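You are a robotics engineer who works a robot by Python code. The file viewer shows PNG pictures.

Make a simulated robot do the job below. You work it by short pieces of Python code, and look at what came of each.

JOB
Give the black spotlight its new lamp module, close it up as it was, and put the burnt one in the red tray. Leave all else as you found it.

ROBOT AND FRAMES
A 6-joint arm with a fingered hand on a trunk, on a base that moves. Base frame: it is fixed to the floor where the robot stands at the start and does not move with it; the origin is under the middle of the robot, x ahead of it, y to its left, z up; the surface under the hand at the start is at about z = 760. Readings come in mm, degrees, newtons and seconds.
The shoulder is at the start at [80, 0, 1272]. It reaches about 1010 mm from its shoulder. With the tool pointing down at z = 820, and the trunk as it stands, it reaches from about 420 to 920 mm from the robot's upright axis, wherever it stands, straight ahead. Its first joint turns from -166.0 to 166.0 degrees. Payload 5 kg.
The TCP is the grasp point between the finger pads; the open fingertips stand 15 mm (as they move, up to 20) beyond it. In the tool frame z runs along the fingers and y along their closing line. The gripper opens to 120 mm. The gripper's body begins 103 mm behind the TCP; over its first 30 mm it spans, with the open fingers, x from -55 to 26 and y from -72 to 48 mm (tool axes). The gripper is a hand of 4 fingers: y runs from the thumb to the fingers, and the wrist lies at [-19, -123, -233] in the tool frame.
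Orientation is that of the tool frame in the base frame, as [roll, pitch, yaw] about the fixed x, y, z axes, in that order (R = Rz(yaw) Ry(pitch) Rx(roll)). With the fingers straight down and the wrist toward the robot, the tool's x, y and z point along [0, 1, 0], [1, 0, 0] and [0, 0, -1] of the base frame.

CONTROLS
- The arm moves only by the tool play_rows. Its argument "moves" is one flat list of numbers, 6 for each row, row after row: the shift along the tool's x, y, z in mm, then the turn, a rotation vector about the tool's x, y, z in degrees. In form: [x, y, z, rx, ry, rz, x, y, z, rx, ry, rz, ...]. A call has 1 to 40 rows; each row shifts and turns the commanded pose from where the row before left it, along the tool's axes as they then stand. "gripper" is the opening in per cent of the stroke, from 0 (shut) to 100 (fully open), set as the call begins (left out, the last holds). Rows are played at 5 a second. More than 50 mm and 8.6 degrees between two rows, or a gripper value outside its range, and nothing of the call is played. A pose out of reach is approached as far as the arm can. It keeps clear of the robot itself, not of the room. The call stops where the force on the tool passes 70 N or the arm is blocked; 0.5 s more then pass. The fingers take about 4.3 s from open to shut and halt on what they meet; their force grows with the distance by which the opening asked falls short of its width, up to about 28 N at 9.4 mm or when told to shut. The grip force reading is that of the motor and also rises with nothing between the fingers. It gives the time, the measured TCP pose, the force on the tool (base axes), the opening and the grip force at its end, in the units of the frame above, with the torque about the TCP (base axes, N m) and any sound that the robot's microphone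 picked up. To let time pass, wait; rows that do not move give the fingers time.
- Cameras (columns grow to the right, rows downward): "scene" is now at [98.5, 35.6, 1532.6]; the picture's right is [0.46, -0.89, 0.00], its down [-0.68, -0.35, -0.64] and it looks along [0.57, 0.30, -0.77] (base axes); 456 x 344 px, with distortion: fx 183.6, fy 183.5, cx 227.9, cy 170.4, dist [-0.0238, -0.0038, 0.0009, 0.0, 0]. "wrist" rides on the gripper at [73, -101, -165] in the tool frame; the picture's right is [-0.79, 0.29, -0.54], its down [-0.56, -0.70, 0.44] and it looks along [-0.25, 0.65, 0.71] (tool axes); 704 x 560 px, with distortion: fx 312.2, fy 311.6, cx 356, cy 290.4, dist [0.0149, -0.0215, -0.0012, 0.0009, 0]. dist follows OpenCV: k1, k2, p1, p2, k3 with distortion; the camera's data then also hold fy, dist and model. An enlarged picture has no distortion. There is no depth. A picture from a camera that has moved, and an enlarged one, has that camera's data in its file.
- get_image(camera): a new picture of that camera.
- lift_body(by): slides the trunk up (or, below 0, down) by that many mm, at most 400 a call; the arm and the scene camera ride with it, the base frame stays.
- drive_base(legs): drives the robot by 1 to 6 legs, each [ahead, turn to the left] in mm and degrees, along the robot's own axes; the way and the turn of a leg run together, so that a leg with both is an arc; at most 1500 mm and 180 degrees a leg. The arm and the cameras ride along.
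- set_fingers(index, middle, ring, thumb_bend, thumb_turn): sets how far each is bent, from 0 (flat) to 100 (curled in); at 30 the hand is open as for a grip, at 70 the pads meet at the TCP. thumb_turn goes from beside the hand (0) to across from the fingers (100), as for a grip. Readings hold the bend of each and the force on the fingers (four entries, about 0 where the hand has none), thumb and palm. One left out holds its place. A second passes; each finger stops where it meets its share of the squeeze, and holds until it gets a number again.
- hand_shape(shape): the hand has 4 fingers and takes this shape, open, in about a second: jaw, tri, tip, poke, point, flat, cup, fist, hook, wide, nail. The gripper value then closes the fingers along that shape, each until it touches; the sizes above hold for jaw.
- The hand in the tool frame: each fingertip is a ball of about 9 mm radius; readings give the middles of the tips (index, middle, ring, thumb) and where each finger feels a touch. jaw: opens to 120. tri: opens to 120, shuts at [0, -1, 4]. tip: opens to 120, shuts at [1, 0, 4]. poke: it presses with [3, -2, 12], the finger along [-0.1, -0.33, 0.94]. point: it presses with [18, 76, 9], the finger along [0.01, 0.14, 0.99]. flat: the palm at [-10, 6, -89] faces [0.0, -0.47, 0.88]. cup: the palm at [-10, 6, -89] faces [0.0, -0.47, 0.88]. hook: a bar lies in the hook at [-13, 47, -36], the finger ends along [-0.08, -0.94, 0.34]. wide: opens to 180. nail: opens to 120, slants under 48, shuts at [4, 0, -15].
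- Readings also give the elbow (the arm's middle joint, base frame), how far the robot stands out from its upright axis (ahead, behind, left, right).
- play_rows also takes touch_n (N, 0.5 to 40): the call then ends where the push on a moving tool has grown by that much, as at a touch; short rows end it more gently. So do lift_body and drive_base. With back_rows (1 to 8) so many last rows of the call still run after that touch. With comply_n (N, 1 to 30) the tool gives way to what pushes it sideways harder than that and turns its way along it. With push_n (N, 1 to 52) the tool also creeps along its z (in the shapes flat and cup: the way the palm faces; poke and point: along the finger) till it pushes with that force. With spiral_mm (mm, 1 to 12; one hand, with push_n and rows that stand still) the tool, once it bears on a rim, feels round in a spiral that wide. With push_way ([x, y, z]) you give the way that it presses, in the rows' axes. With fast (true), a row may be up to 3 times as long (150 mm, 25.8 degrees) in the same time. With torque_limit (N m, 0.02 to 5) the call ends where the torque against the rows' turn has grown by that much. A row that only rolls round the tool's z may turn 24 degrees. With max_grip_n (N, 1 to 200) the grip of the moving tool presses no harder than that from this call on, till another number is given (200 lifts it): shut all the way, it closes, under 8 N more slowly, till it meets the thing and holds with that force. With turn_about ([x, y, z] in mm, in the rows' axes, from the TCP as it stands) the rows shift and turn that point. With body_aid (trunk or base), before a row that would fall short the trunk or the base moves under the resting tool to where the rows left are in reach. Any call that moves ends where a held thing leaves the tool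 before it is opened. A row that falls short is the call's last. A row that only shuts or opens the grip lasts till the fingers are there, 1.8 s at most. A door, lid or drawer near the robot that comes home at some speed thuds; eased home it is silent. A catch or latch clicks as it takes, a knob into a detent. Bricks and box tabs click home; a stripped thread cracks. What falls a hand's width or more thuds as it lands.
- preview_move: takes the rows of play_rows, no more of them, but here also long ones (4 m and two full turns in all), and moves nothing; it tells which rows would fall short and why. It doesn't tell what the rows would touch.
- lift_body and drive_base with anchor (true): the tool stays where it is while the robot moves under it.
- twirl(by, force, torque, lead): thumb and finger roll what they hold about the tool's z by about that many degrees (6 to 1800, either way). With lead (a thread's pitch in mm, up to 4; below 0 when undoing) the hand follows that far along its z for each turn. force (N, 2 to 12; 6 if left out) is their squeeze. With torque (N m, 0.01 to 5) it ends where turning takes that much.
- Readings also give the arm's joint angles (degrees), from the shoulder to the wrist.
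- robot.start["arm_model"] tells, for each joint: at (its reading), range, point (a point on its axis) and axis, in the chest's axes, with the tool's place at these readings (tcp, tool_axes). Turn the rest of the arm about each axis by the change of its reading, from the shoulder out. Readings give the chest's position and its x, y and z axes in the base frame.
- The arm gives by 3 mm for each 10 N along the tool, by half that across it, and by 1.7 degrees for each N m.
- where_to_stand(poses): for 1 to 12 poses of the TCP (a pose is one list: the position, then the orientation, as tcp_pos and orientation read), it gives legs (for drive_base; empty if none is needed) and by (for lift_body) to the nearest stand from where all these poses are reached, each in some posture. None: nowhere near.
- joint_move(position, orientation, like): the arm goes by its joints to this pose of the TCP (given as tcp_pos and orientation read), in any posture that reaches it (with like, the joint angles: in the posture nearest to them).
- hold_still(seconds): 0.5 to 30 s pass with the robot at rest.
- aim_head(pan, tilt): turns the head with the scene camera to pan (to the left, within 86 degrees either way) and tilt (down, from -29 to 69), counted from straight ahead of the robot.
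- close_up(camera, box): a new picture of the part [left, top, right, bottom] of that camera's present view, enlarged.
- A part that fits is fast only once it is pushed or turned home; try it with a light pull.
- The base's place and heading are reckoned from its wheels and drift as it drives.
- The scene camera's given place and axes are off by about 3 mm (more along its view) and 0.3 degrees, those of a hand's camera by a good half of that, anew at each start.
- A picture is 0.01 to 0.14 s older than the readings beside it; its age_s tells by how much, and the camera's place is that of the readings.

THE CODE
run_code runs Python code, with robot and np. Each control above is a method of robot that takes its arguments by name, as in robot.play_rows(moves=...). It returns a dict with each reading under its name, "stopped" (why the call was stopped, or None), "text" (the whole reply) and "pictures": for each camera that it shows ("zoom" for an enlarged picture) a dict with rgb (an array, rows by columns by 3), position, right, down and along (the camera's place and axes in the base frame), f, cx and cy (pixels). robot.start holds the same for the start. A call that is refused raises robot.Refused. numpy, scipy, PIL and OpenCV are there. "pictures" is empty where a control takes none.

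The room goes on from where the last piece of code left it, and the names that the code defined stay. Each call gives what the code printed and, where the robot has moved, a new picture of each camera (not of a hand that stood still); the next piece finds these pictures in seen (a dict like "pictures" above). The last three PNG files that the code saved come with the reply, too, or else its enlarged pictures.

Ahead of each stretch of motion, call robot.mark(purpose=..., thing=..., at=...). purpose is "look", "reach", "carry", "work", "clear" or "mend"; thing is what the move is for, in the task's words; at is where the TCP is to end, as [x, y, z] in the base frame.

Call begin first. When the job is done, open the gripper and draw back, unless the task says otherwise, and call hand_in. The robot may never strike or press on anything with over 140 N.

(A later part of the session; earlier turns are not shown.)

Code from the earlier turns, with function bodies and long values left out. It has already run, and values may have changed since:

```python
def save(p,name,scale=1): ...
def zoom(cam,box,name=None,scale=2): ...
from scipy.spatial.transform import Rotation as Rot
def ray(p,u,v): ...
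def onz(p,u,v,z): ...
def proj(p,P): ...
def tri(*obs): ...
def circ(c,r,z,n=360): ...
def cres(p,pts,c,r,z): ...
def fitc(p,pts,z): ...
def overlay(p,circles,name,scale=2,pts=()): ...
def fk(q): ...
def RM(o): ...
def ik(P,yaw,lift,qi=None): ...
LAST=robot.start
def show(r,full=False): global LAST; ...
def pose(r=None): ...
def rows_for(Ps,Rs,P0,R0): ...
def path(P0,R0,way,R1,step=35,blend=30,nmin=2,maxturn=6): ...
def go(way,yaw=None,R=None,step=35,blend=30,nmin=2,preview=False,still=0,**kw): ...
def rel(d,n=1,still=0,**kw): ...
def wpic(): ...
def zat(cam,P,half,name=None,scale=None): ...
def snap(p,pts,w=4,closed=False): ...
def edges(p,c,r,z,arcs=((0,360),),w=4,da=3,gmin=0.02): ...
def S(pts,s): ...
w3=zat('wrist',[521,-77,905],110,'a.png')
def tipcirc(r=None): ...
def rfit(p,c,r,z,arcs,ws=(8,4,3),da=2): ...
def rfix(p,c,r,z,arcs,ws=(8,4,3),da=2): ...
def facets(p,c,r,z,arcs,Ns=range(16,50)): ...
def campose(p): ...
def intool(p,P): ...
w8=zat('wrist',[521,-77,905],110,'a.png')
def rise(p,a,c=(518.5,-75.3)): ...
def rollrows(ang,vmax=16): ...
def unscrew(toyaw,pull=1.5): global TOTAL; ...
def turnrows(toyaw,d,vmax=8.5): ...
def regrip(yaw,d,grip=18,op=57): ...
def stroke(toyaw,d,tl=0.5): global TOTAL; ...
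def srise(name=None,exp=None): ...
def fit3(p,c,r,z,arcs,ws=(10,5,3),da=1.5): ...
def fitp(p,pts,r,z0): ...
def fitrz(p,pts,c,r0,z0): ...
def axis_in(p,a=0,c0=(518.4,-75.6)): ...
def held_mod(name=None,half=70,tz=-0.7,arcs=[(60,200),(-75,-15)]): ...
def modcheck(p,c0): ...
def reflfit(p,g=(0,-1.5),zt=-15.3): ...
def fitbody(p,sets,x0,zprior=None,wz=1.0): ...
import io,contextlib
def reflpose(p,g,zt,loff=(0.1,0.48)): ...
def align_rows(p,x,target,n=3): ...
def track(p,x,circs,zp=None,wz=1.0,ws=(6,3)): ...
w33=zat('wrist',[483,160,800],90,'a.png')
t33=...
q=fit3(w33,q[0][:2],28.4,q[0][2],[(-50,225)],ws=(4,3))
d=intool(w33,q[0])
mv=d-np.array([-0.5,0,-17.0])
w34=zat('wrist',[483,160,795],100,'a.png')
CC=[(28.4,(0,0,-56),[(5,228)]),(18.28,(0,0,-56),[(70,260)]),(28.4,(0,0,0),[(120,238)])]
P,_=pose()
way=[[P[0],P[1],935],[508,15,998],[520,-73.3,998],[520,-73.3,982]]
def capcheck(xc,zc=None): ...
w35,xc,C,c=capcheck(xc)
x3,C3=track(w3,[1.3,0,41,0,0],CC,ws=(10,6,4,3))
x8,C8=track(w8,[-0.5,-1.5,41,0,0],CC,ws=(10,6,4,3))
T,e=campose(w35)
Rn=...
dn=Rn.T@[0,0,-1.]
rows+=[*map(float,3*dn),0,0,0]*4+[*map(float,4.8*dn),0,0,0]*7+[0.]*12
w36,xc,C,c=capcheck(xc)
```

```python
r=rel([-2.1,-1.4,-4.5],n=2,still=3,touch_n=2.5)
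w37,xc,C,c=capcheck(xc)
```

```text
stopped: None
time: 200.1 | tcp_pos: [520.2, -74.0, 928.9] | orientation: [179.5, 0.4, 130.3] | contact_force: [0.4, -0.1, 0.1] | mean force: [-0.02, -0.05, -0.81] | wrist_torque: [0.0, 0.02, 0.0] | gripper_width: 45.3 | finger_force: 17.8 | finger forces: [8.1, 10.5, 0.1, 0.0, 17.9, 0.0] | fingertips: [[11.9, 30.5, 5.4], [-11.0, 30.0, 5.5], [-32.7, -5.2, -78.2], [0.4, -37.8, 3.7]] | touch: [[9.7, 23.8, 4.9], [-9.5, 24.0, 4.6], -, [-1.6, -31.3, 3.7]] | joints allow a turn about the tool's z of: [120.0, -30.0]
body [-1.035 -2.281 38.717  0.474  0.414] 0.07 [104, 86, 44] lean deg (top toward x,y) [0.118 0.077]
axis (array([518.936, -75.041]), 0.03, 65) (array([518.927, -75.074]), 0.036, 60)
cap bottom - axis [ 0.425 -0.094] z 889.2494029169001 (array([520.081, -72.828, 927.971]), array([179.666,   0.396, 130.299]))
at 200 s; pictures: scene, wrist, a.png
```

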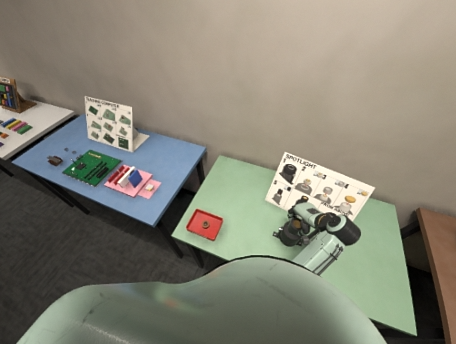

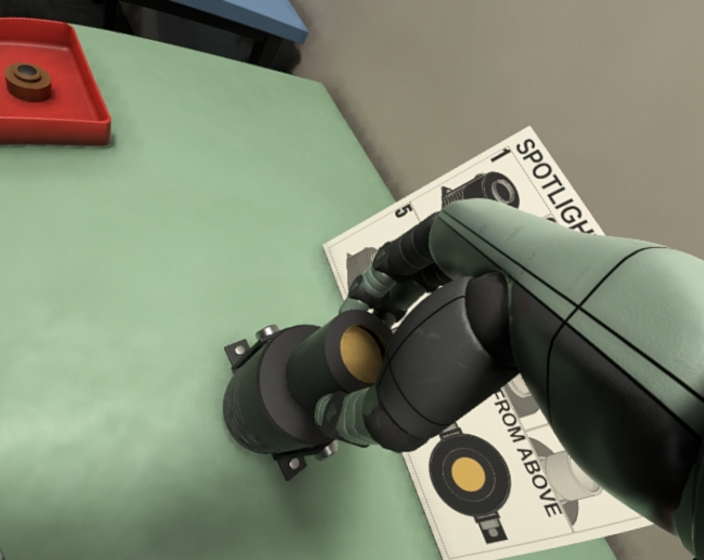

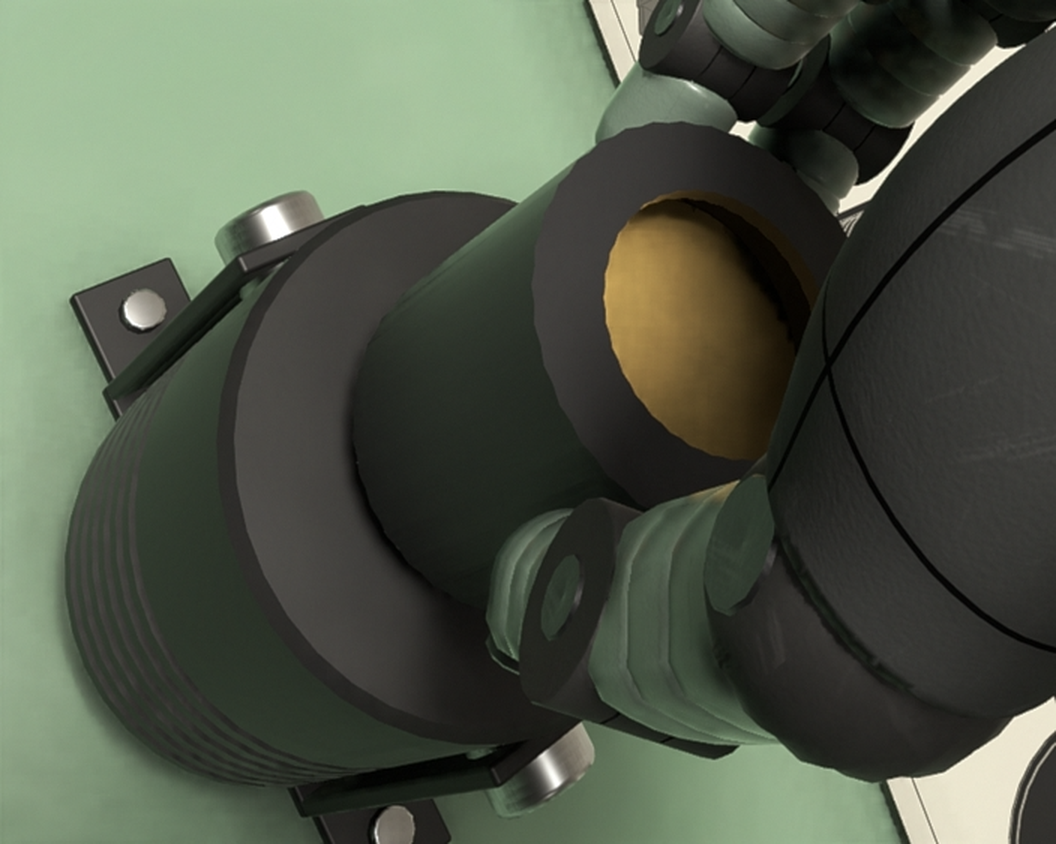

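```python
r=rel([-0.3,0,-9],n=7,touch_n=4)
w38,xc,C,c=capcheck(xc)
TOTAL=1080;v=srise('b.png')
```

```text
stopped: stopped in row 6: the force on the tool changed by as much as was asked; the commanded pose now lies on the row's line, as far along as the tool got
time: 201.9 | tcp_pos: [520.3, -73.8, 924.8] | orientation: [179.5, 0.4, 130.3] | contact_force: [0.0, -0.4, 1.1] | wrist_torque: [0.01, 0.0, -0.04] | gripper_width: 45.5 | finger_force: 18.4 | finger forces: [8.1, 10.4, 0.0, 0.1, 18.1, 0.0] | fingertips: [[11.9, 30.5, 5.4], [-11.0, 30.0, 5.5], [-32.7, -5.2, -78.2], [0.4, -37.8, 3.7]] | touch: [[10.5, 22.8, 5.8], [-10.4, 23.4, 5.0], -, [-2.4, -31.3, 4.7]] | joints allow a turn about the tool's z of: [120.0, -30.0] | stopped in row 6: the force on the tool changed by as much as was asked; the commanded pose now lies on the row's line, as far along as the tool got
body [-0.757 -4.059 37.219  1.229  0.291] 0.096 [103, 89, 53] lean deg (top toward x,y) [0.471 0.623]
axis (array([516.845, -76.002]), 0.059, 63) (array([516.869, -75.978]), 0.083, 62)
cap bottom - axis [-0.731 -0.678] z 883.8461697679168 (array([518.312, -73.437, 921.089]), array([179.532,   0.463, 130.193]))
rise est 4.54 3.79 thread 4.5 y -0.55 -0.5
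at 202 s; pictures: scene, wrist, a.png, b.png
```

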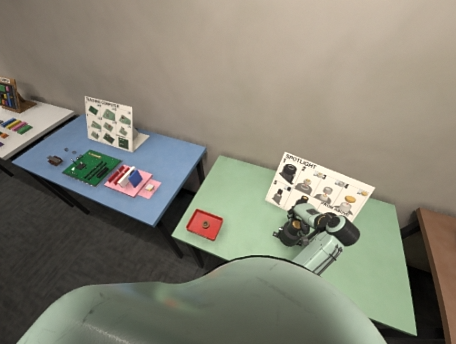

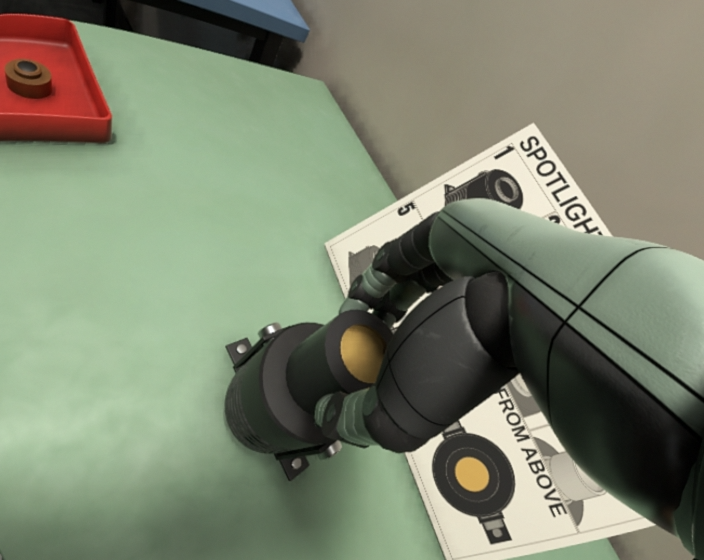

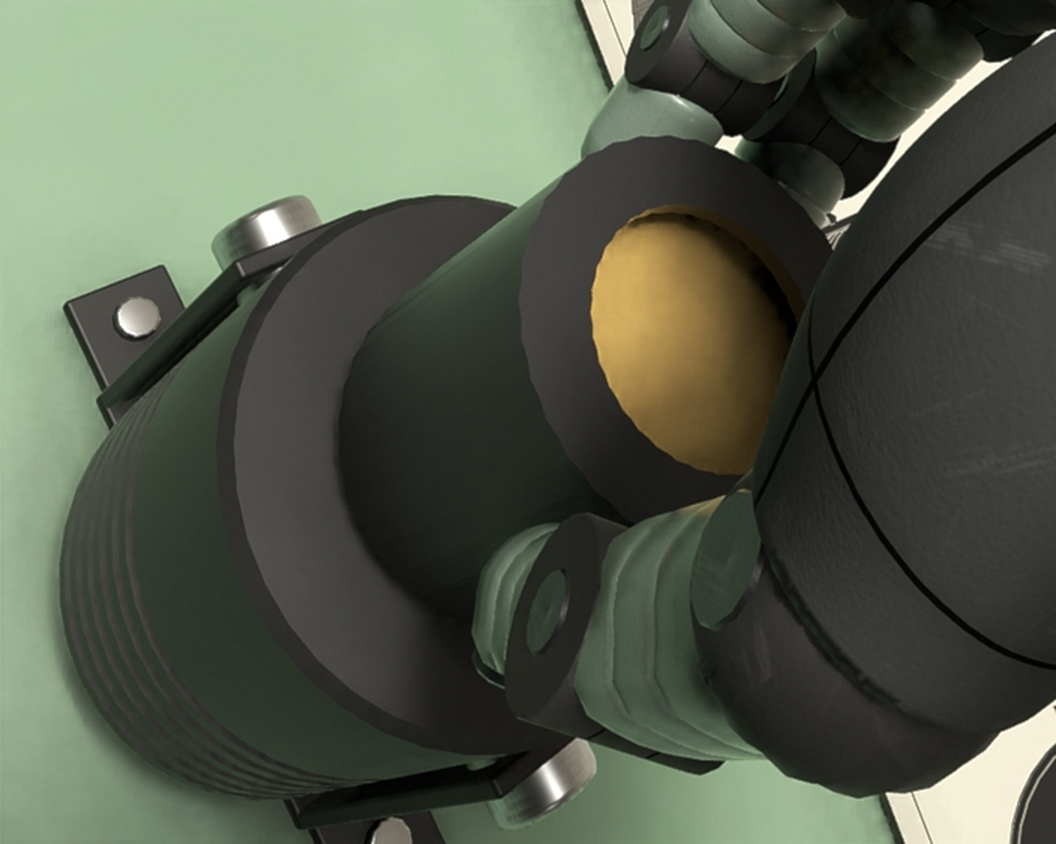

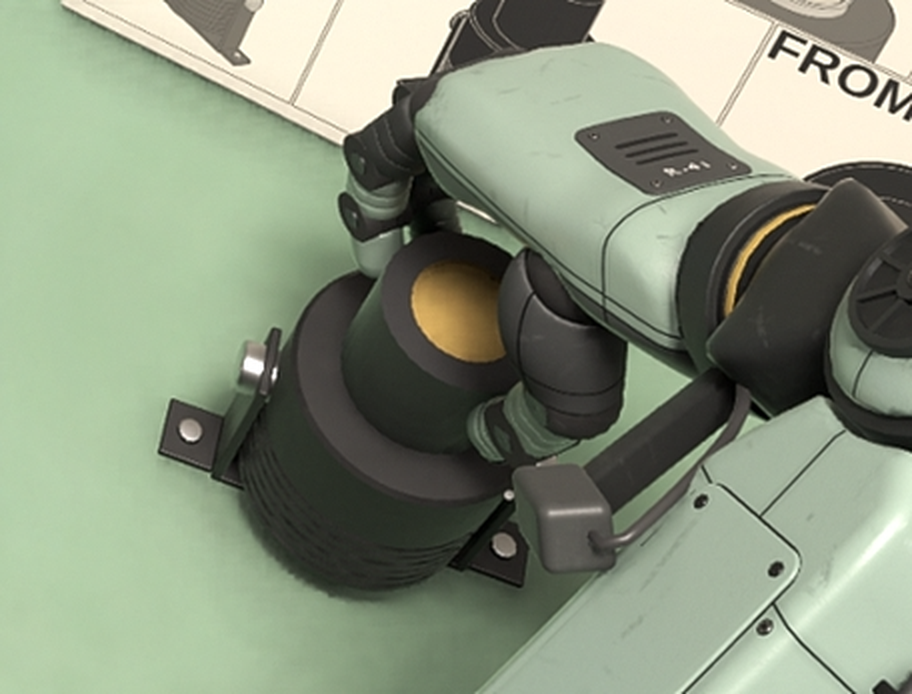

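```python
def screw(toyaw,about=(0,-1.0,0),d=(0,0,0),tl=0.3,vmax=8.4,still=1,**kw):
    global TOTAL
    P0,R0=pose();y0=LAST['orientation'][2];a=toyaw-y0;about=np.array(about,float)
    n=int(np.ceil(abs(a)/vmax))+1;v=np.ones(n);v[0]=v[-1]=.5;u=np.cumsum(v)/v.sum()
    Rs=[Rot.from_rotvec([0,0,a*x],degrees=True).as_matrix()@R0 for x in u];Ps=[P0+R0@about+np.array(d)*x-R@about for x,R in zip(u,Rs)]
    r=show(robot.play_rows(moves=rows_for(Ps,Rs,P0,R0)+[0.]*6*still,torque_limit=tl,**kw))
    TOTAL+=r['orientation'][2]-y0;print('TOTAL',TOTAL);return r
robot.mark(purpose='work',thing='black cap of the spotlight',at=[520,-76,923])
r=screw(20,about=(-0.4,-3.0,0),d=(-0.5,-0.3,-0.6),push_n=3)
def wrise(name=None):
    a=LAST['orientation'][2]-130;p=zat('wrist',[518,-75,905],110,name)
    with contextlib.redirect_stdout(io.StringIO()): c=axis_in(p,a)
    e=max(TOTAL,0)/240;t=rfix(p,c,28.4,936+e,[(10+a,225+a)],ws=(6,4,3))[0]-c
    v=c-p['position'][:2];s=np.linalg.norm(v)/(p['position'][2]-936-e);v/=np.linalg.norm(v)
    print('wrist rise',round(e+t@v/s,2),'thread',round(e,2),'side',round(float(v[0]*t[1]-v[1]*t[0]),2));return e+t@v/s
wrise('a.png')
```

```text
stopped: None
time: 205.2 | tcp_pos: [518.9, -77.7, 922.9] | orientation: [179.4, 0.1, 19.5] | contact_force: [3.8, 1.7, 0.2] | wrist_torque: [-0.02, -0.05, 0.0] | gripper_width: 45.5 | finger_force: 17.8 | finger forces: [8.8, 10.2, 0.1, 0.1, 18.5, 0.1] | fingertips: [[11.9, 30.5, 5.4], [-11.0, 30.0, 5.5], [-32.7, -5.2, -78.2], [1.1, -37.4, 2.8]] | touch: [[10.0, 24.3, 5.0], [-10.5, 24.4, 5.3], -, [-1.4, -31.4, 3.5]] | joints allow a turn about the tool's z of: [10.0, -140.0]
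TOTAL 969.2
wrist rise 4.24 thread 4.04 side 0.08
at 205 s; pictures: scene, wrist, a.png
```

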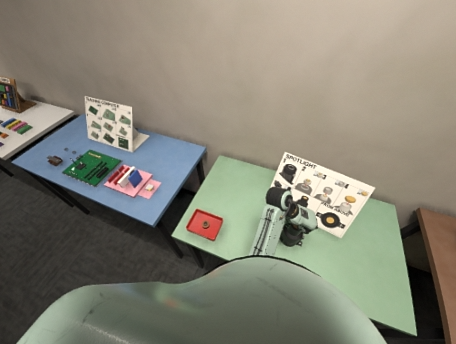

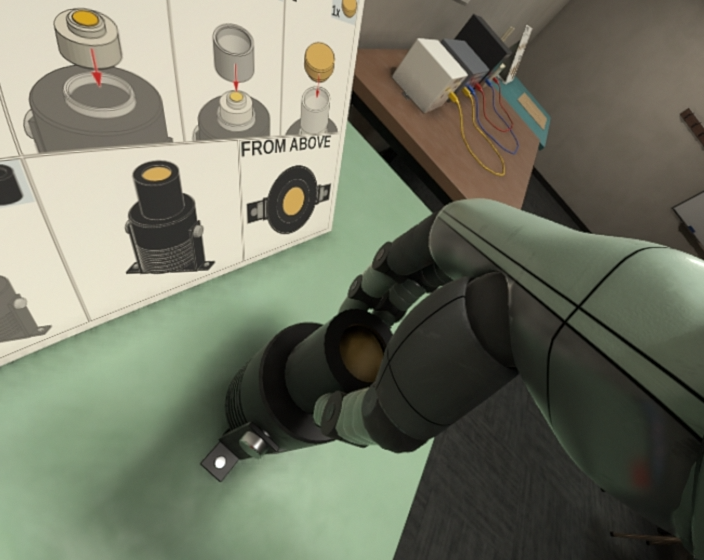

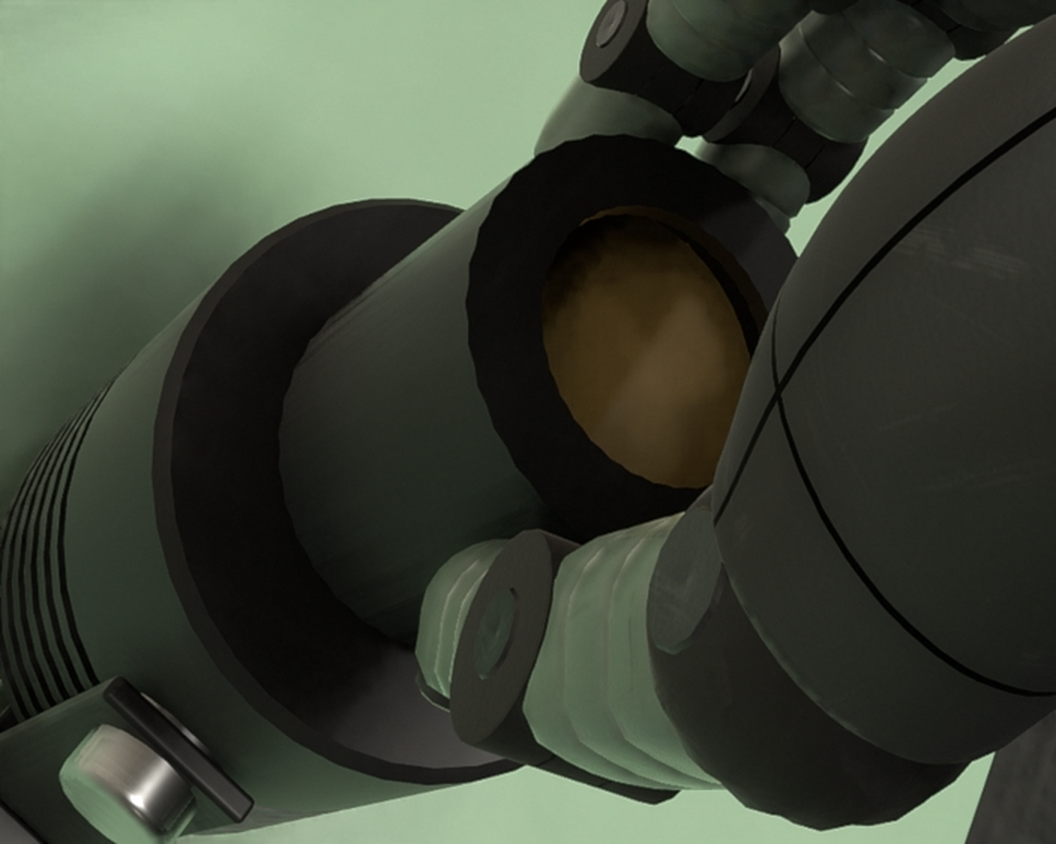

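```python
def regrip(yaw,d,grip=18,op=57,tilt=(0,0)):
    P,R=pose();d=R.T@np.array(d,float);a=LAST['orientation'][2]-yaw;s=float(np.sign(a))*3
    r=show(robot.play_rows(moves=[0.]*6+[float(d[0]),float(d[1]),float(d[2]),tilt[0],tilt[1],s]+rollrows(a-s,20),gripper=op))
    if r['stopped']: raise RuntimeError(r['stopped'])
    r=show(robot.play_rows(moves=[0.]*6,gripper=0,max_grip_n=grip));print(tipcirc());return r
regrip(152,[1.0,2.8,-0.5],tilt=(0.4,0.1))
v=srise('b.png');wrise('a.png')
```

```text
stopped: None
time: 209.0 | tcp_pos: [520.2, -75.8, 921.6] | orientation: [-179.7, 0.0, 152.4] | contact_force: [0.6, 1.0, 0.5] | wrist_torque: [0.0, -0.02, 0.01] | gripper_width: 68.8 | finger_force: 0.1 | finger forces: [0.0, 0.0, 0.0, 0.0, 0.0, 0.0] | fingertips: [[11.2, 43.6, 4.6], [-10.7, 44.2, 5.6], [-32.7, -9.1, -66.0], [0.0, -44.8, 3.9]] | joints allow a turn about the tool's z of: [150.0, -10.0]
stopped: None
time: 210.7 | tcp_pos: [520.1, -75.5, 921.2] | orientation: [-179.5, -0.1, 152.2] | contact_force: [3.0, 0.5, -0.6] | mean force: [0.66, 0.3, -0.13] | wrist_torque: [-0.01, -0.04, -0.03] | gripper_width: 46.8 | finger_force: 17.8 | finger forces: [8.9, 8.4, 0.1, 0.1, 16.1, 0.1] | fingertips: [[10.8, 31.6, 4.4], [-11.7, 30.3, 4.5], [-32.4, -7.5, -73.2], [0.0, -35.6, 3.4]] | touch: [[11.4, 26.0, 5.2], [-7.7, 25.4, 4.5], -, [0.3, -29.0, 3.2]] | joints allow a turn about the tool's z of: [150.0, -10.0]
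(array([ 1.417, -1.36 , 34.269]), array([518.19 , -76.07 , 917.115]))
rise est 4.0 3.39 thread 4.04 y -0.6 -0.56
wrist rise 4.35 thread 4.04 side 0.11
at 211 s; pictures: scene, wrist, b.png, a.png
```

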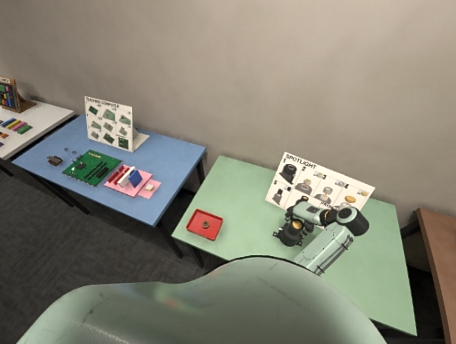

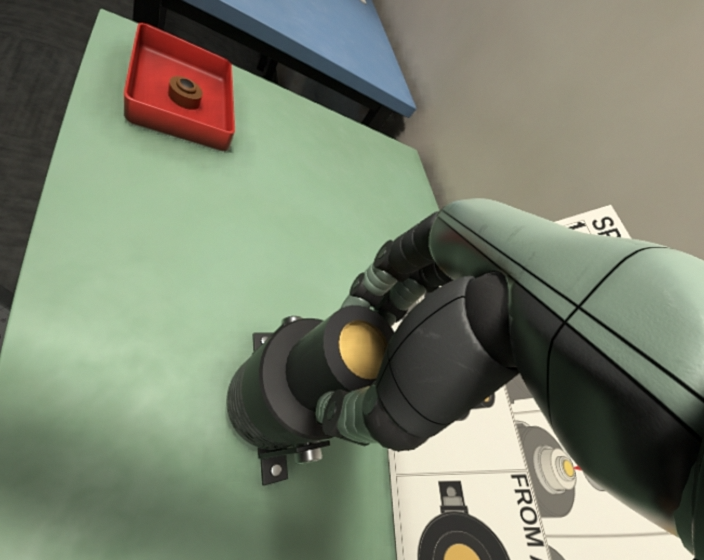

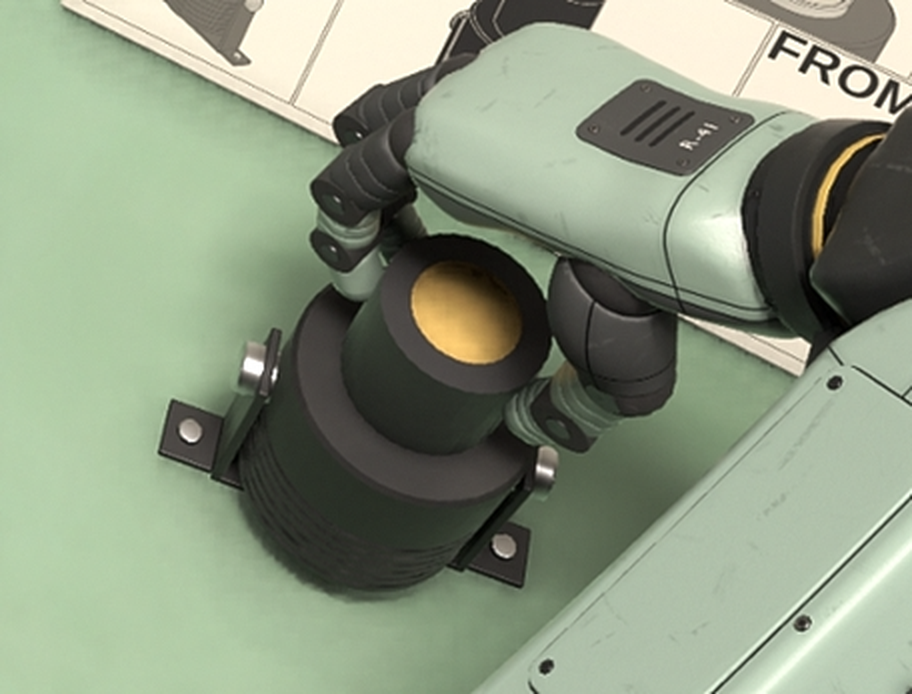

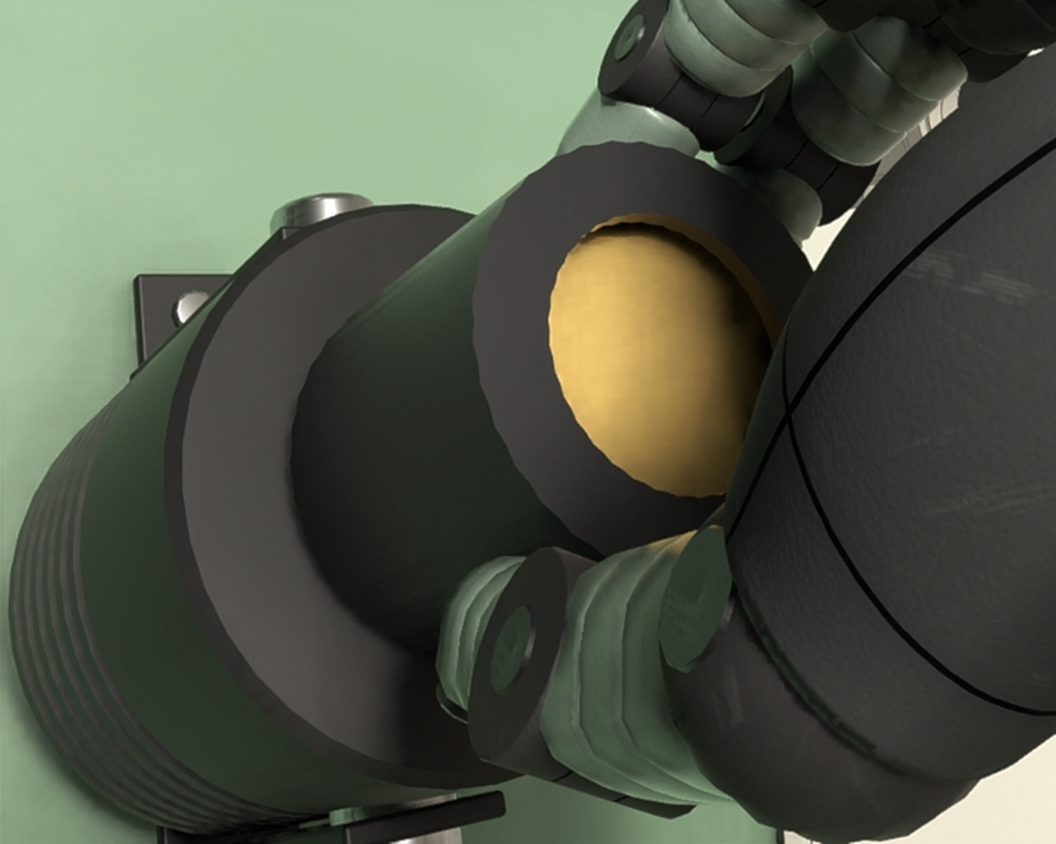

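```python
r=screw(19,about=(0.6,-0.6,0),d=(-0.6,0.3,-1.2))
for k in range(3):
    if r['stopped']: break
    P,_=pose();F=np.array(r['contact_force']);cmd=P[:2]-0.25*F[:2]
    regrip(152,[*np.clip(0.6*(np.array([519.0,-75.5])-cmd),-1.5,1.5),0.8])
    v=srise('b.png')
    if abs(v-TOTAL/240)>0.5: break
    r=screw(19,about=(0,0,0),d=(-0.3,-0.3,-1.2))
wrise('a.png')
```

```text
stopped: None
time: 214.6 | tcp_pos: [517.7, -76.6, 920.8] | orientation: [-179.6, -0.4, 18.8] | contact_force: [-2.4, -0.8, 0.4] | wrist_torque: [0.03, 0.02, 0.03] | gripper_width: 45.4 | finger_force: 18.4 | finger forces: [9.3, 8.2, 0.0, 0.1, 17.3, 0.0] | fingertips: [[12.3, 31.4, 5.9], [-11.7, 30.3, 4.5], [-33.1, -4.9, -79.0], [1.6, -35.4, 4.1]] | touch: [[11.3, 26.2, 5.3], [-8.1, 24.7, 4.8], -, [1.4, -28.7, 4.4]] | joints allow a turn about the tool's z of: [10.0, -140.0]
TOTAL 835.8000000000001
stopped: None
time: 218.4 | tcp_pos: [518.7, -76.0, 921.0] | orientation: [179.2, -0.5, 152.2] | contact_force: [-0.8, 0.1, 0.3] | wrist_torque: [0.01, 0.01, 0.02] | gripper_width: 69.9 | finger_force: 0.0 | finger forces: [0.0, 0.0, 0.0, 0.1, 0.1, 0.0] | fingertips: [[11.7, 43.9, 5.9], [-11.6, 44.7, 4.5], [-33.2, -8.1, -66.3], [-0.2, -44.3, 4.8]] | joints allow a turn about the tool's z of: [150.0, -10.0]
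stopped: None
time: 220.2 | tcp_pos: [518.6, -75.7, 920.8] | orientation: [179.2, -0.4, 152.2] | contact_force: [0.5, 1.5, 0.2] | mean force: [0.16, 0.56, 0.21] | wrist_torque: [0.02, -0.01, -0.02] | gripper_width: 46.4 | finger_force: 18.2 | finger forces: [9.1, 9.6, 0.0, 0.0, 17.4, 0.1] | fingertips: [[12.0, 31.7, 4.8], [-11.3, 31.2, 4.7], [-33.5, -8.1, -73.7], [0.1, -36.3, 3.6]] | touch: [[8.5, 25.4, 5.3], [-9.6, 26.1, 4.9], -, [-1.3, -29.2, 4.0]] | joints allow a turn about the tool's z of: [150.0, -10.0]
(array([ 1.055, -1.426, 34.887]), array([517.003, -76.401, 916.421]))
rise est 3.44 2.89 thread 3.48 y -0.53 -0.54
stopped: None
time: 224.2 | tcp_pos: [519.7, -75.4, 920.6] | orientation: [178.9, -0.1, 19.1] | contact_force: [-0.6, 0.2, 1.2] | wrist_torque: [-0.02, 0.0, 0.03] | gripper_width: 45.8 | finger_force: 18.2 | finger forces: [9.1, 9.8, 0.0, 0.0, 17.9, 0.0] | fingertips: [[11.3, 30.8, 4.6], [-11.3, 31.2, 4.7], [-33.0, -6.5, -77.6], [0.1, -36.3, 3.6]] | touch: [[8.6, 25.7, 4.7], [-10.4, 26.4, 5.1], -, [-1.4, -28.9, 3.9]] | joints allow a turn about the tool's z of: [10.0, -140.0]
TOTAL 702.7
stopped: None
time: 228.1 | tcp_pos: [516.2, -75.1, 920.6] | orientation: [-179.6, 0.8, 152.4] | contact_force: [0.2, -0.5, -0.6] | wrist_torque: [-0.04, 0.01, 0.0] | gripper_width: 68.9 | finger_force: 0.0 | finger forces: [0.0, 0.0, 0.0, 0.0, 0.1, 0.1] | fingertips: [[11.4, 43.2, 4.1], [-10.6, 44.0, 3.7], [-32.9, -8.7, -66.0], [-0.1, -44.8, 4.1]] | joints allow a turn about the tool's z of: [150.0, -10.0]
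stopped: None
time: 229.8 | tcp_pos: [516.7, -74.9, 920.1] | orientation: [-179.7, 0.6, 152.1] | contact_force: [0.9, -0.2, -0.4] | mean force: [0.19, -0.19, 0.17] | wrist_torque: [0.04, 0.01, -0.01] | gripper_width: 49.5 | finger_force: 18.1 | finger forces: [8.9, 8.0, 0.0, 0.0, 17.0, 0.1] | fingertips: [[12.3, 33.2, 4.6], [-10.8, 33.3, 4.1], [-33.4, -7.8, -72.5], [0.2, -35.3, 2.8]] | touch: [[10.8, 26.9, 5.3], [-8.6, 27.5, 4.3], -, [1.2, -27.3, 2.3]] | joints allow a turn about the tool's z of: [150.0, -10.0]
(array([ 0.606, -0.053, 35.249]), array([516.166, -74.7  , 916.261]))
rise est 2.92 2.48 thread 2.93 y -0.38 -0.43
stopped: None
time: 233.5 | tcp_pos: [518.9, -75.2, 919.4] | orientation: [179.6, 0.4, 19.0] | contact_force: [0.5, 1.4, -0.2] | wrist_torque: [0.02, 0.01, 0.04] | gripper_width: 48.7 | finger_force: 17.8 | finger forces: [8.8, 8.1, 0.1, 0.0, 17.1, 0.0] | fingertips: [[12.3, 33.2, 4.6], [-10.8, 33.3, 4.1], [-33.5, -5.3, -76.7], [0.2, -35.3, 2.8]] | touch: [[10.8, 27.2, 5.5], [-9.2, 27.9, 5.0], -, [1.9, -27.5, 2.9]] | joints allow a turn about the tool's z of: [10.0, -140.0]
TOTAL 569.6
stopped: None
time: 237.4 | tcp_pos: [519.5, -75.4, 918.4] | orientation: [-179.4, -0.4, 152.2] | contact_force: [-0.4, -0.7, -0.6] | wrist_torque: [-0.03, 0.0, -0.02] | gripper_width: 68.1 | finger_force: 0.1 | finger forces: [0.1, 0.0, 0.0, 0.0, 0.0, 0.1] | fingertips: [[10.4, 42.6, 5.1], [-10.7, 43.1, 5.7], [-33.2, -8.5, -64.7], [0.5, -45.3, 2.9]] | joints allow a turn about the tool's z of: [150.0, -10.0]
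stopped: None
time: 238.9 | tcp_pos: [519.1, -75.1, 918.4] | orientation: [-179.3, -0.6, 151.9] | contact_force: [1.0, 2.5, -0.2] | mean force: [0.46, 0.46, 0.2] | wrist_torque: [-0.03, -0.02, 0.02] | gripper_width: 47.5 | finger_force: 17.6 | finger forces: [7.7, 8.3, 0.0, 0.1, 16.0, 0.0] | fingertips: [[11.9, 33.1, 4.7], [-12.3, 32.8, 4.9], [-32.5, -8.1, -70.8], [-0.1, -35.3, 3.9]] | touch: [[8.5, 27.1, 5.0], [-9.9, 26.5, 4.4], -, [-0.1, -27.6, 2.9]] | joints allow a turn about the tool's z of: [150.0, -10.0]
(array([ 0.21 , -0.102, 35.2  ]), array([518.8  , -75.117, 913.904]))
rise est 2.3 2.01 thread 2.37 y -0.35 -0.38
stopped: None
time: 242.9 | tcp_pos: [518.0, -75.4, 918.7] | orientation: [-179.5, -1.0, 18.7] | contact_force: [0.0, -2.4, -0.1] | wrist_torque: [-0.02, -0.02, 0.0] | gripper_width: 47.6 | finger_force: 18.0 | finger forces: [10.2, 9.7, 0.1, 0.1, 16.7, 0.1] | fingertips: [[12.5, 32.6, 5.9], [-11.1, 32.7, 4.7], [-32.9, -4.8, -76.6], [1.5, -34.7, 3.5]] | touch: [[9.2, 26.4, 5.2], [-7.5, 27.1, 5.4], -, [-0.1, -28.1, 3.0]] | joints allow a turn about the tool's z of: [10.0, -140.0]
TOTAL 436.4
wrist rise 2.08 thread 1.82 side -0.16
at 243 s; pictures: scene, wrist, b.png, a.png
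```

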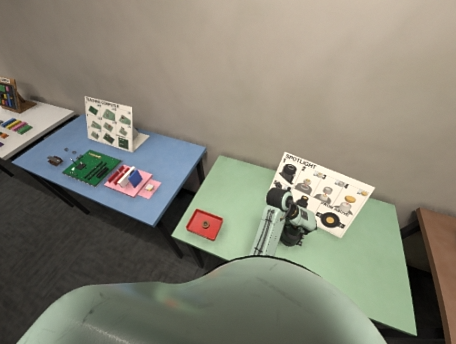

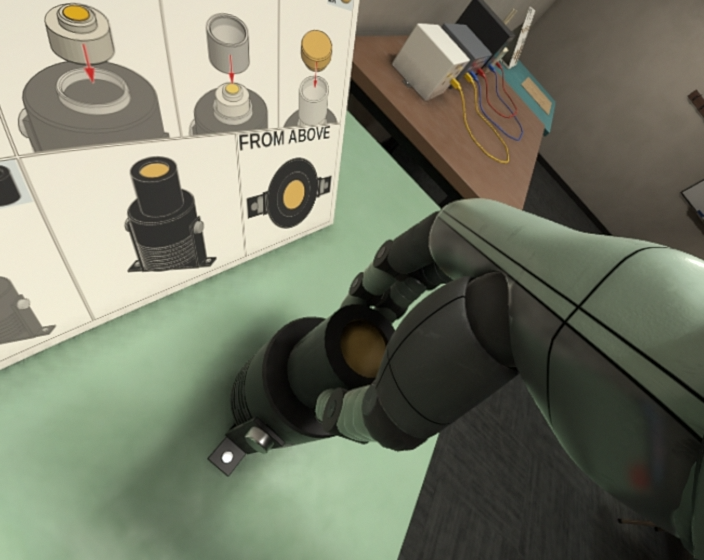

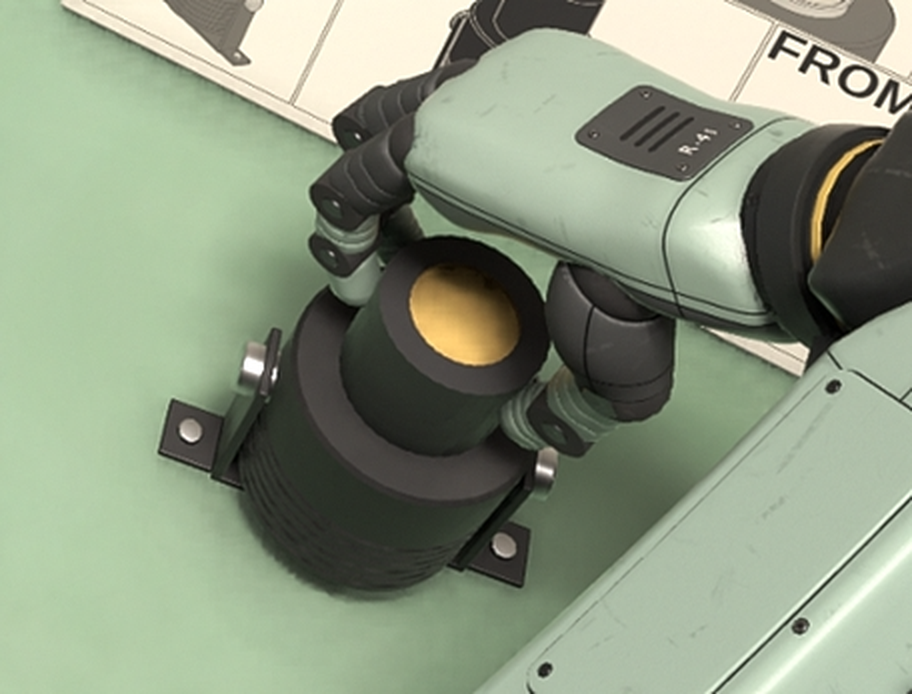

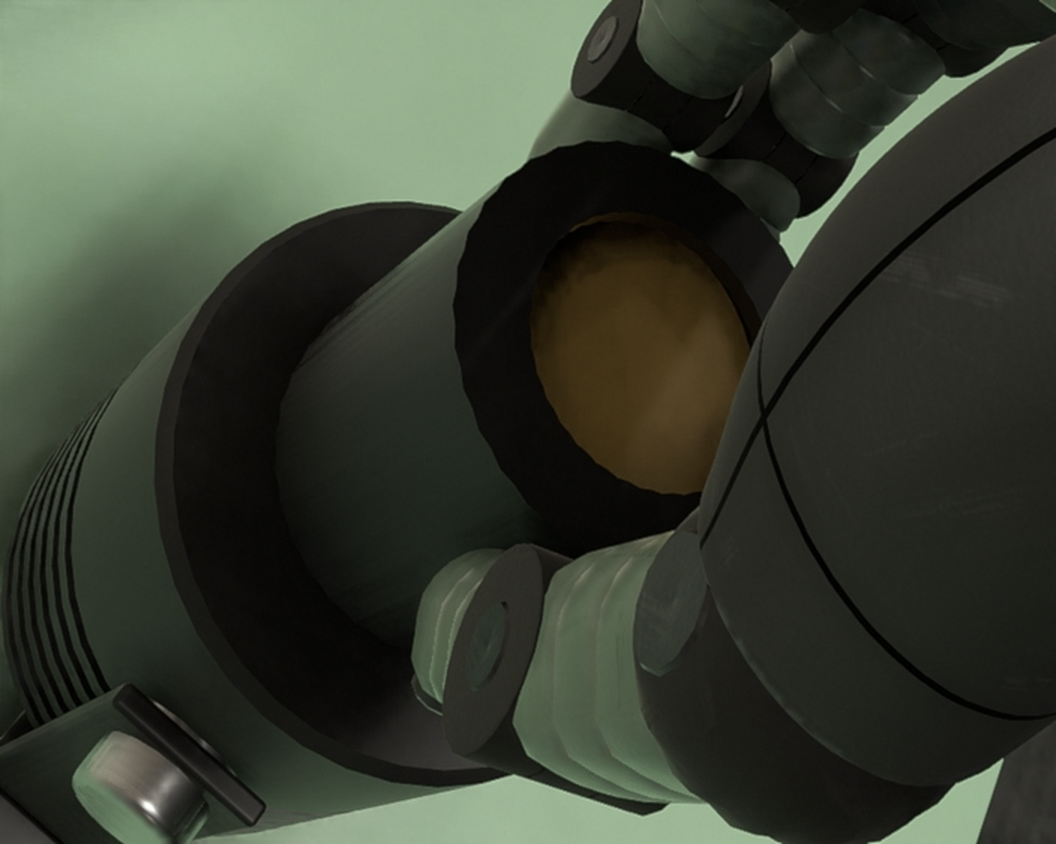

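```python
def level(gain=.7):
    P,R=pose();w=np.cross(R[:,2],[0,0,-1.]);t=np.degrees(R.T@w)*gain;return (float(t[0]),float(t[1]))
for k in range(3):
    if r['stopped']: break
    P,_=pose();F=np.array(r['contact_force']);cmd=P[:2]-0.25*F[:2]
    regrip(150,[*np.clip(0.6*(np.array([519.0,-75.5])-cmd),-1.5,1.5),1.2],tilt=level())
    v=srise('b.png')
    if abs(v-TOTAL/240)>0.5: break
    r=screw(25,about=(0,0,0),d=(-0.3,-0.3,-1.2))
wrise('a.png')
```

```text
stopped: None
time: 246.8 | tcp_pos: [518.9, -76.2, 919.4] | orientation: [179.5, -0.1, 150.1] | contact_force: [0.4, -0.5, 0.1] | wrist_torque: [-0.02, -0.01, 0.0] | gripper_width: 68.6 | finger_force: 0.1 | finger forces: [0.0, 0.0, 0.0, 0.1, 0.1, 0.0] | fingertips: [[11.1, 43.2, 4.8], [-11.3, 43.4, 5.1], [-33.4, -9.0, -66.3], [-0.4, -44.0, 3.2]] | joints allow a turn about the tool's z of: [150.0, -10.0]
stopped: None
time: 248.5 | tcp_pos: [519.1, -76.0, 919.5] | orientation: [179.6, -0.1, 150.2] | contact_force: [1.2, 1.2, 0.2] | mean force: [0.16, 0.2, 0.13] | wrist_torque: [-0.06, 0.08, -0.01] | gripper_width: 48.7 | finger_force: 18.3 | finger forces: [8.6, 8.1, 0.0, 0.1, 16.0, 0.0] | fingertips: [[11.3, 32.4, 5.0], [-11.1, 32.3, 4.1], [-32.6, -8.3, -71.7], [-0.3, -35.6, 2.2]] | touch: [[8.9, 26.1, 5.4], [-10.6, 25.4, 4.6], -, [0.6, -28.5, 2.9]] | joints allow a turn about the tool's z of: [150.0, -10.0]
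(array([ 0.248, -0.704, 34.9  ]), array([518.543, -76.462, 915.729]))
rise est 1.81 1.58 thread 1.82 y -0.32 -0.31
stopped: None
time: 252.1 | tcp_pos: [519.0, -76.2, 918.9] | orientation: [179.5, -0.3, 24.7] | contact_force: [-1.4, -0.8, 1.6] | wrist_torque: [0.05, 0.03, 0.01] | gripper_width: 47.5 | finger_force: 17.7 | finger forces: [8.5, 9.4, 0.0, 0.1, 18.2, 0.1] | fingertips: [[11.3, 32.4, 5.0], [-10.8, 32.5, 5.2], [-34.4, -5.5, -77.7], [-1.4, -36.5, 2.9]] | touch: [[10.1, 25.6, 4.9], [-10.7, 26.2, 4.8], -, [-0.5, -28.7, 3.7]] | joints allow a turn about the tool's z of: [20.0, -130.0]
TOTAL 310.9
stopped: None
time: 255.8 | tcp_pos: [519.3, -76.4, 919.2] | orientation: [-179.8, 0.3, 150.6] | contact_force: [0.4, 0.3, 0.5] | wrist_torque: [-0.05, 0.01, 0.02] | gripper_width: 68.1 | finger_force: 0.1 | finger forces: [0.0, 0.0, 0.1, 0.1, 0.1, 0.1] | fingertips: [[11.5, 43.6, 4.9], [-10.9, 43.7, 4.9], [-31.9, -8.1, -66.2], [-0.3, -44.1, 2.9]] | joints allow a turn about the tool's z of: [150.0, -10.0]
stopped: None
time: 257.5 | tcp_pos: [520.1, -75.5, 918.2] | orientation: [-179.7, 0.2, 150.4] | contact_force: [1.2, 0.6, 0.7] | mean force: [0.08, 0.14, 0.12] | wrist_torque: [-0.01, 0.03, -0.01] | gripper_width: 46.4 | finger_force: 18.4 | finger forces: [9.1, 8.3, 0.0, 0.1, 16.7, 0.0] | fingertips: [[12.2, 32.7, 5.1], [-11.5, 32.5, 5.0], [-32.7, -8.3, -72.4], [0.2, -34.2, 4.1]] | touch: [[10.1, 27.6, 5.1], [-9.4, 25.4, 5.2], -, [0.5, -28.3, 3.8]] | joints allow a turn about the tool's z of: [150.0, -10.0]
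(array([ 0.623,  0.25 , 34.453]), array([519.684, -75.004, 913.463]))
rise est 1.27 1.08 thread 1.3 y -0.22 -0.21
stopped: None
time: 261.1 | tcp_pos: [518.0, -76.9, 917.6] | orientation: [-179.8, 0.1, 25.1] | contact_force: [-3.9, -1.8, 2.8] | wrist_torque: [0.05, 0.01, 0.05] | gripper_width: 45.8 | finger_force: 17.8 | finger forces: [9.1, 8.6, 0.1, 0.1, 18.4, 0.0] | fingertips: [[12.2, 32.7, 5.1], [-11.5, 32.5, 5.0], [-32.8, -4.9, -77.3], [0.2, -34.2, 4.1]] | touch: [[10.7, 26.2, 4.7], [-8.8, 26.2, 4.6], -, [2.0, -29.2, 4.0]] | joints allow a turn about the tool's z of: [20.0, -130.0]
TOTAL 185.59999999999997
stopped: None
time: 265.7 | tcp_pos: [519.1, -75.0, 919.4] | orientation: [179.7, -0.1, 149.8] | contact_force: [0.0, 0.5, 0.3] | wrist_torque: [0.01, -0.05, -0.04] | gripper_width: 68.1 | finger_force: 0.2 | finger forces: [0.0, 0.0, 0.1, 0.1, 0.0, 0.1] | fingertips: [[11.7, 42.9, 4.2], [-10.8, 42.2, 4.7], [-33.4, -8.4, -66.7], [0.1, -44.2, 4.1]] | joints allow a turn about the tool's z of: [140.0, -10.0]
stopped: None
time: 267.4 | tcp_pos: [519.5, -75.0, 919.1] | orientation: [179.8, -0.4, 149.7] | contact_force: [0.7, 0.7, 0.3] | mean force: [0.29, 0.55, -0.12] | wrist_torque: [0.01, -0.01, 0.0] | gripper_width: 47.1 | finger_force: 17.9 | finger forces: [7.8, 9.3, 0.0, 0.0, 16.1, 0.0] | fingertips: [[11.8, 31.5, 5.3], [-11.4, 32.8, 4.9], [-33.4, -7.9, -72.5], [0.0, -35.6, 4.4]] | touch: [[8.6, 25.9, 5.5], [-8.6, 26.0, 4.9], -, [0.8, -29.2, 3.1]] | joints allow a turn about the tool's z of: [140.0, -10.0]
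(array([-1.642, -0.724, 34.915]), array([520.532, -76.421, 914.219]))
rise est 0.72 0.64 thread 0.77 y -0.14 -0.17
stopped: None
time: 271.0 | tcp_pos: [518.3, -74.9, 917.9] | orientation: [179.2, -0.4, 24.8] | contact_force: [0.0, -2.9, 2.5] | wrist_torque: [0.0, 0.01, 0.01] | gripper_width: 46.7 | finger_force: 18.0 | finger forces: [8.7, 11.1, 0.0, 0.0, 17.5, 0.0] | fingertips: [[11.8, 31.5, 5.3], [-11.4, 32.8, 4.9], [-32.8, -4.9, -78.1], [-1.2, -34.7, 2.2]] | touch: [[9.8, 26.9, 5.0], [-7.7, 26.3, 4.9], -, [-0.4, -27.9, 2.9]] | joints allow a turn about the tool's z of: [20.0, -130.0]
TOTAL 60.699999999999974
wrist rise -0.27 thread 0.25 side -0.05
at 271 s; pictures: scene, wrist, b.png, a.png
```

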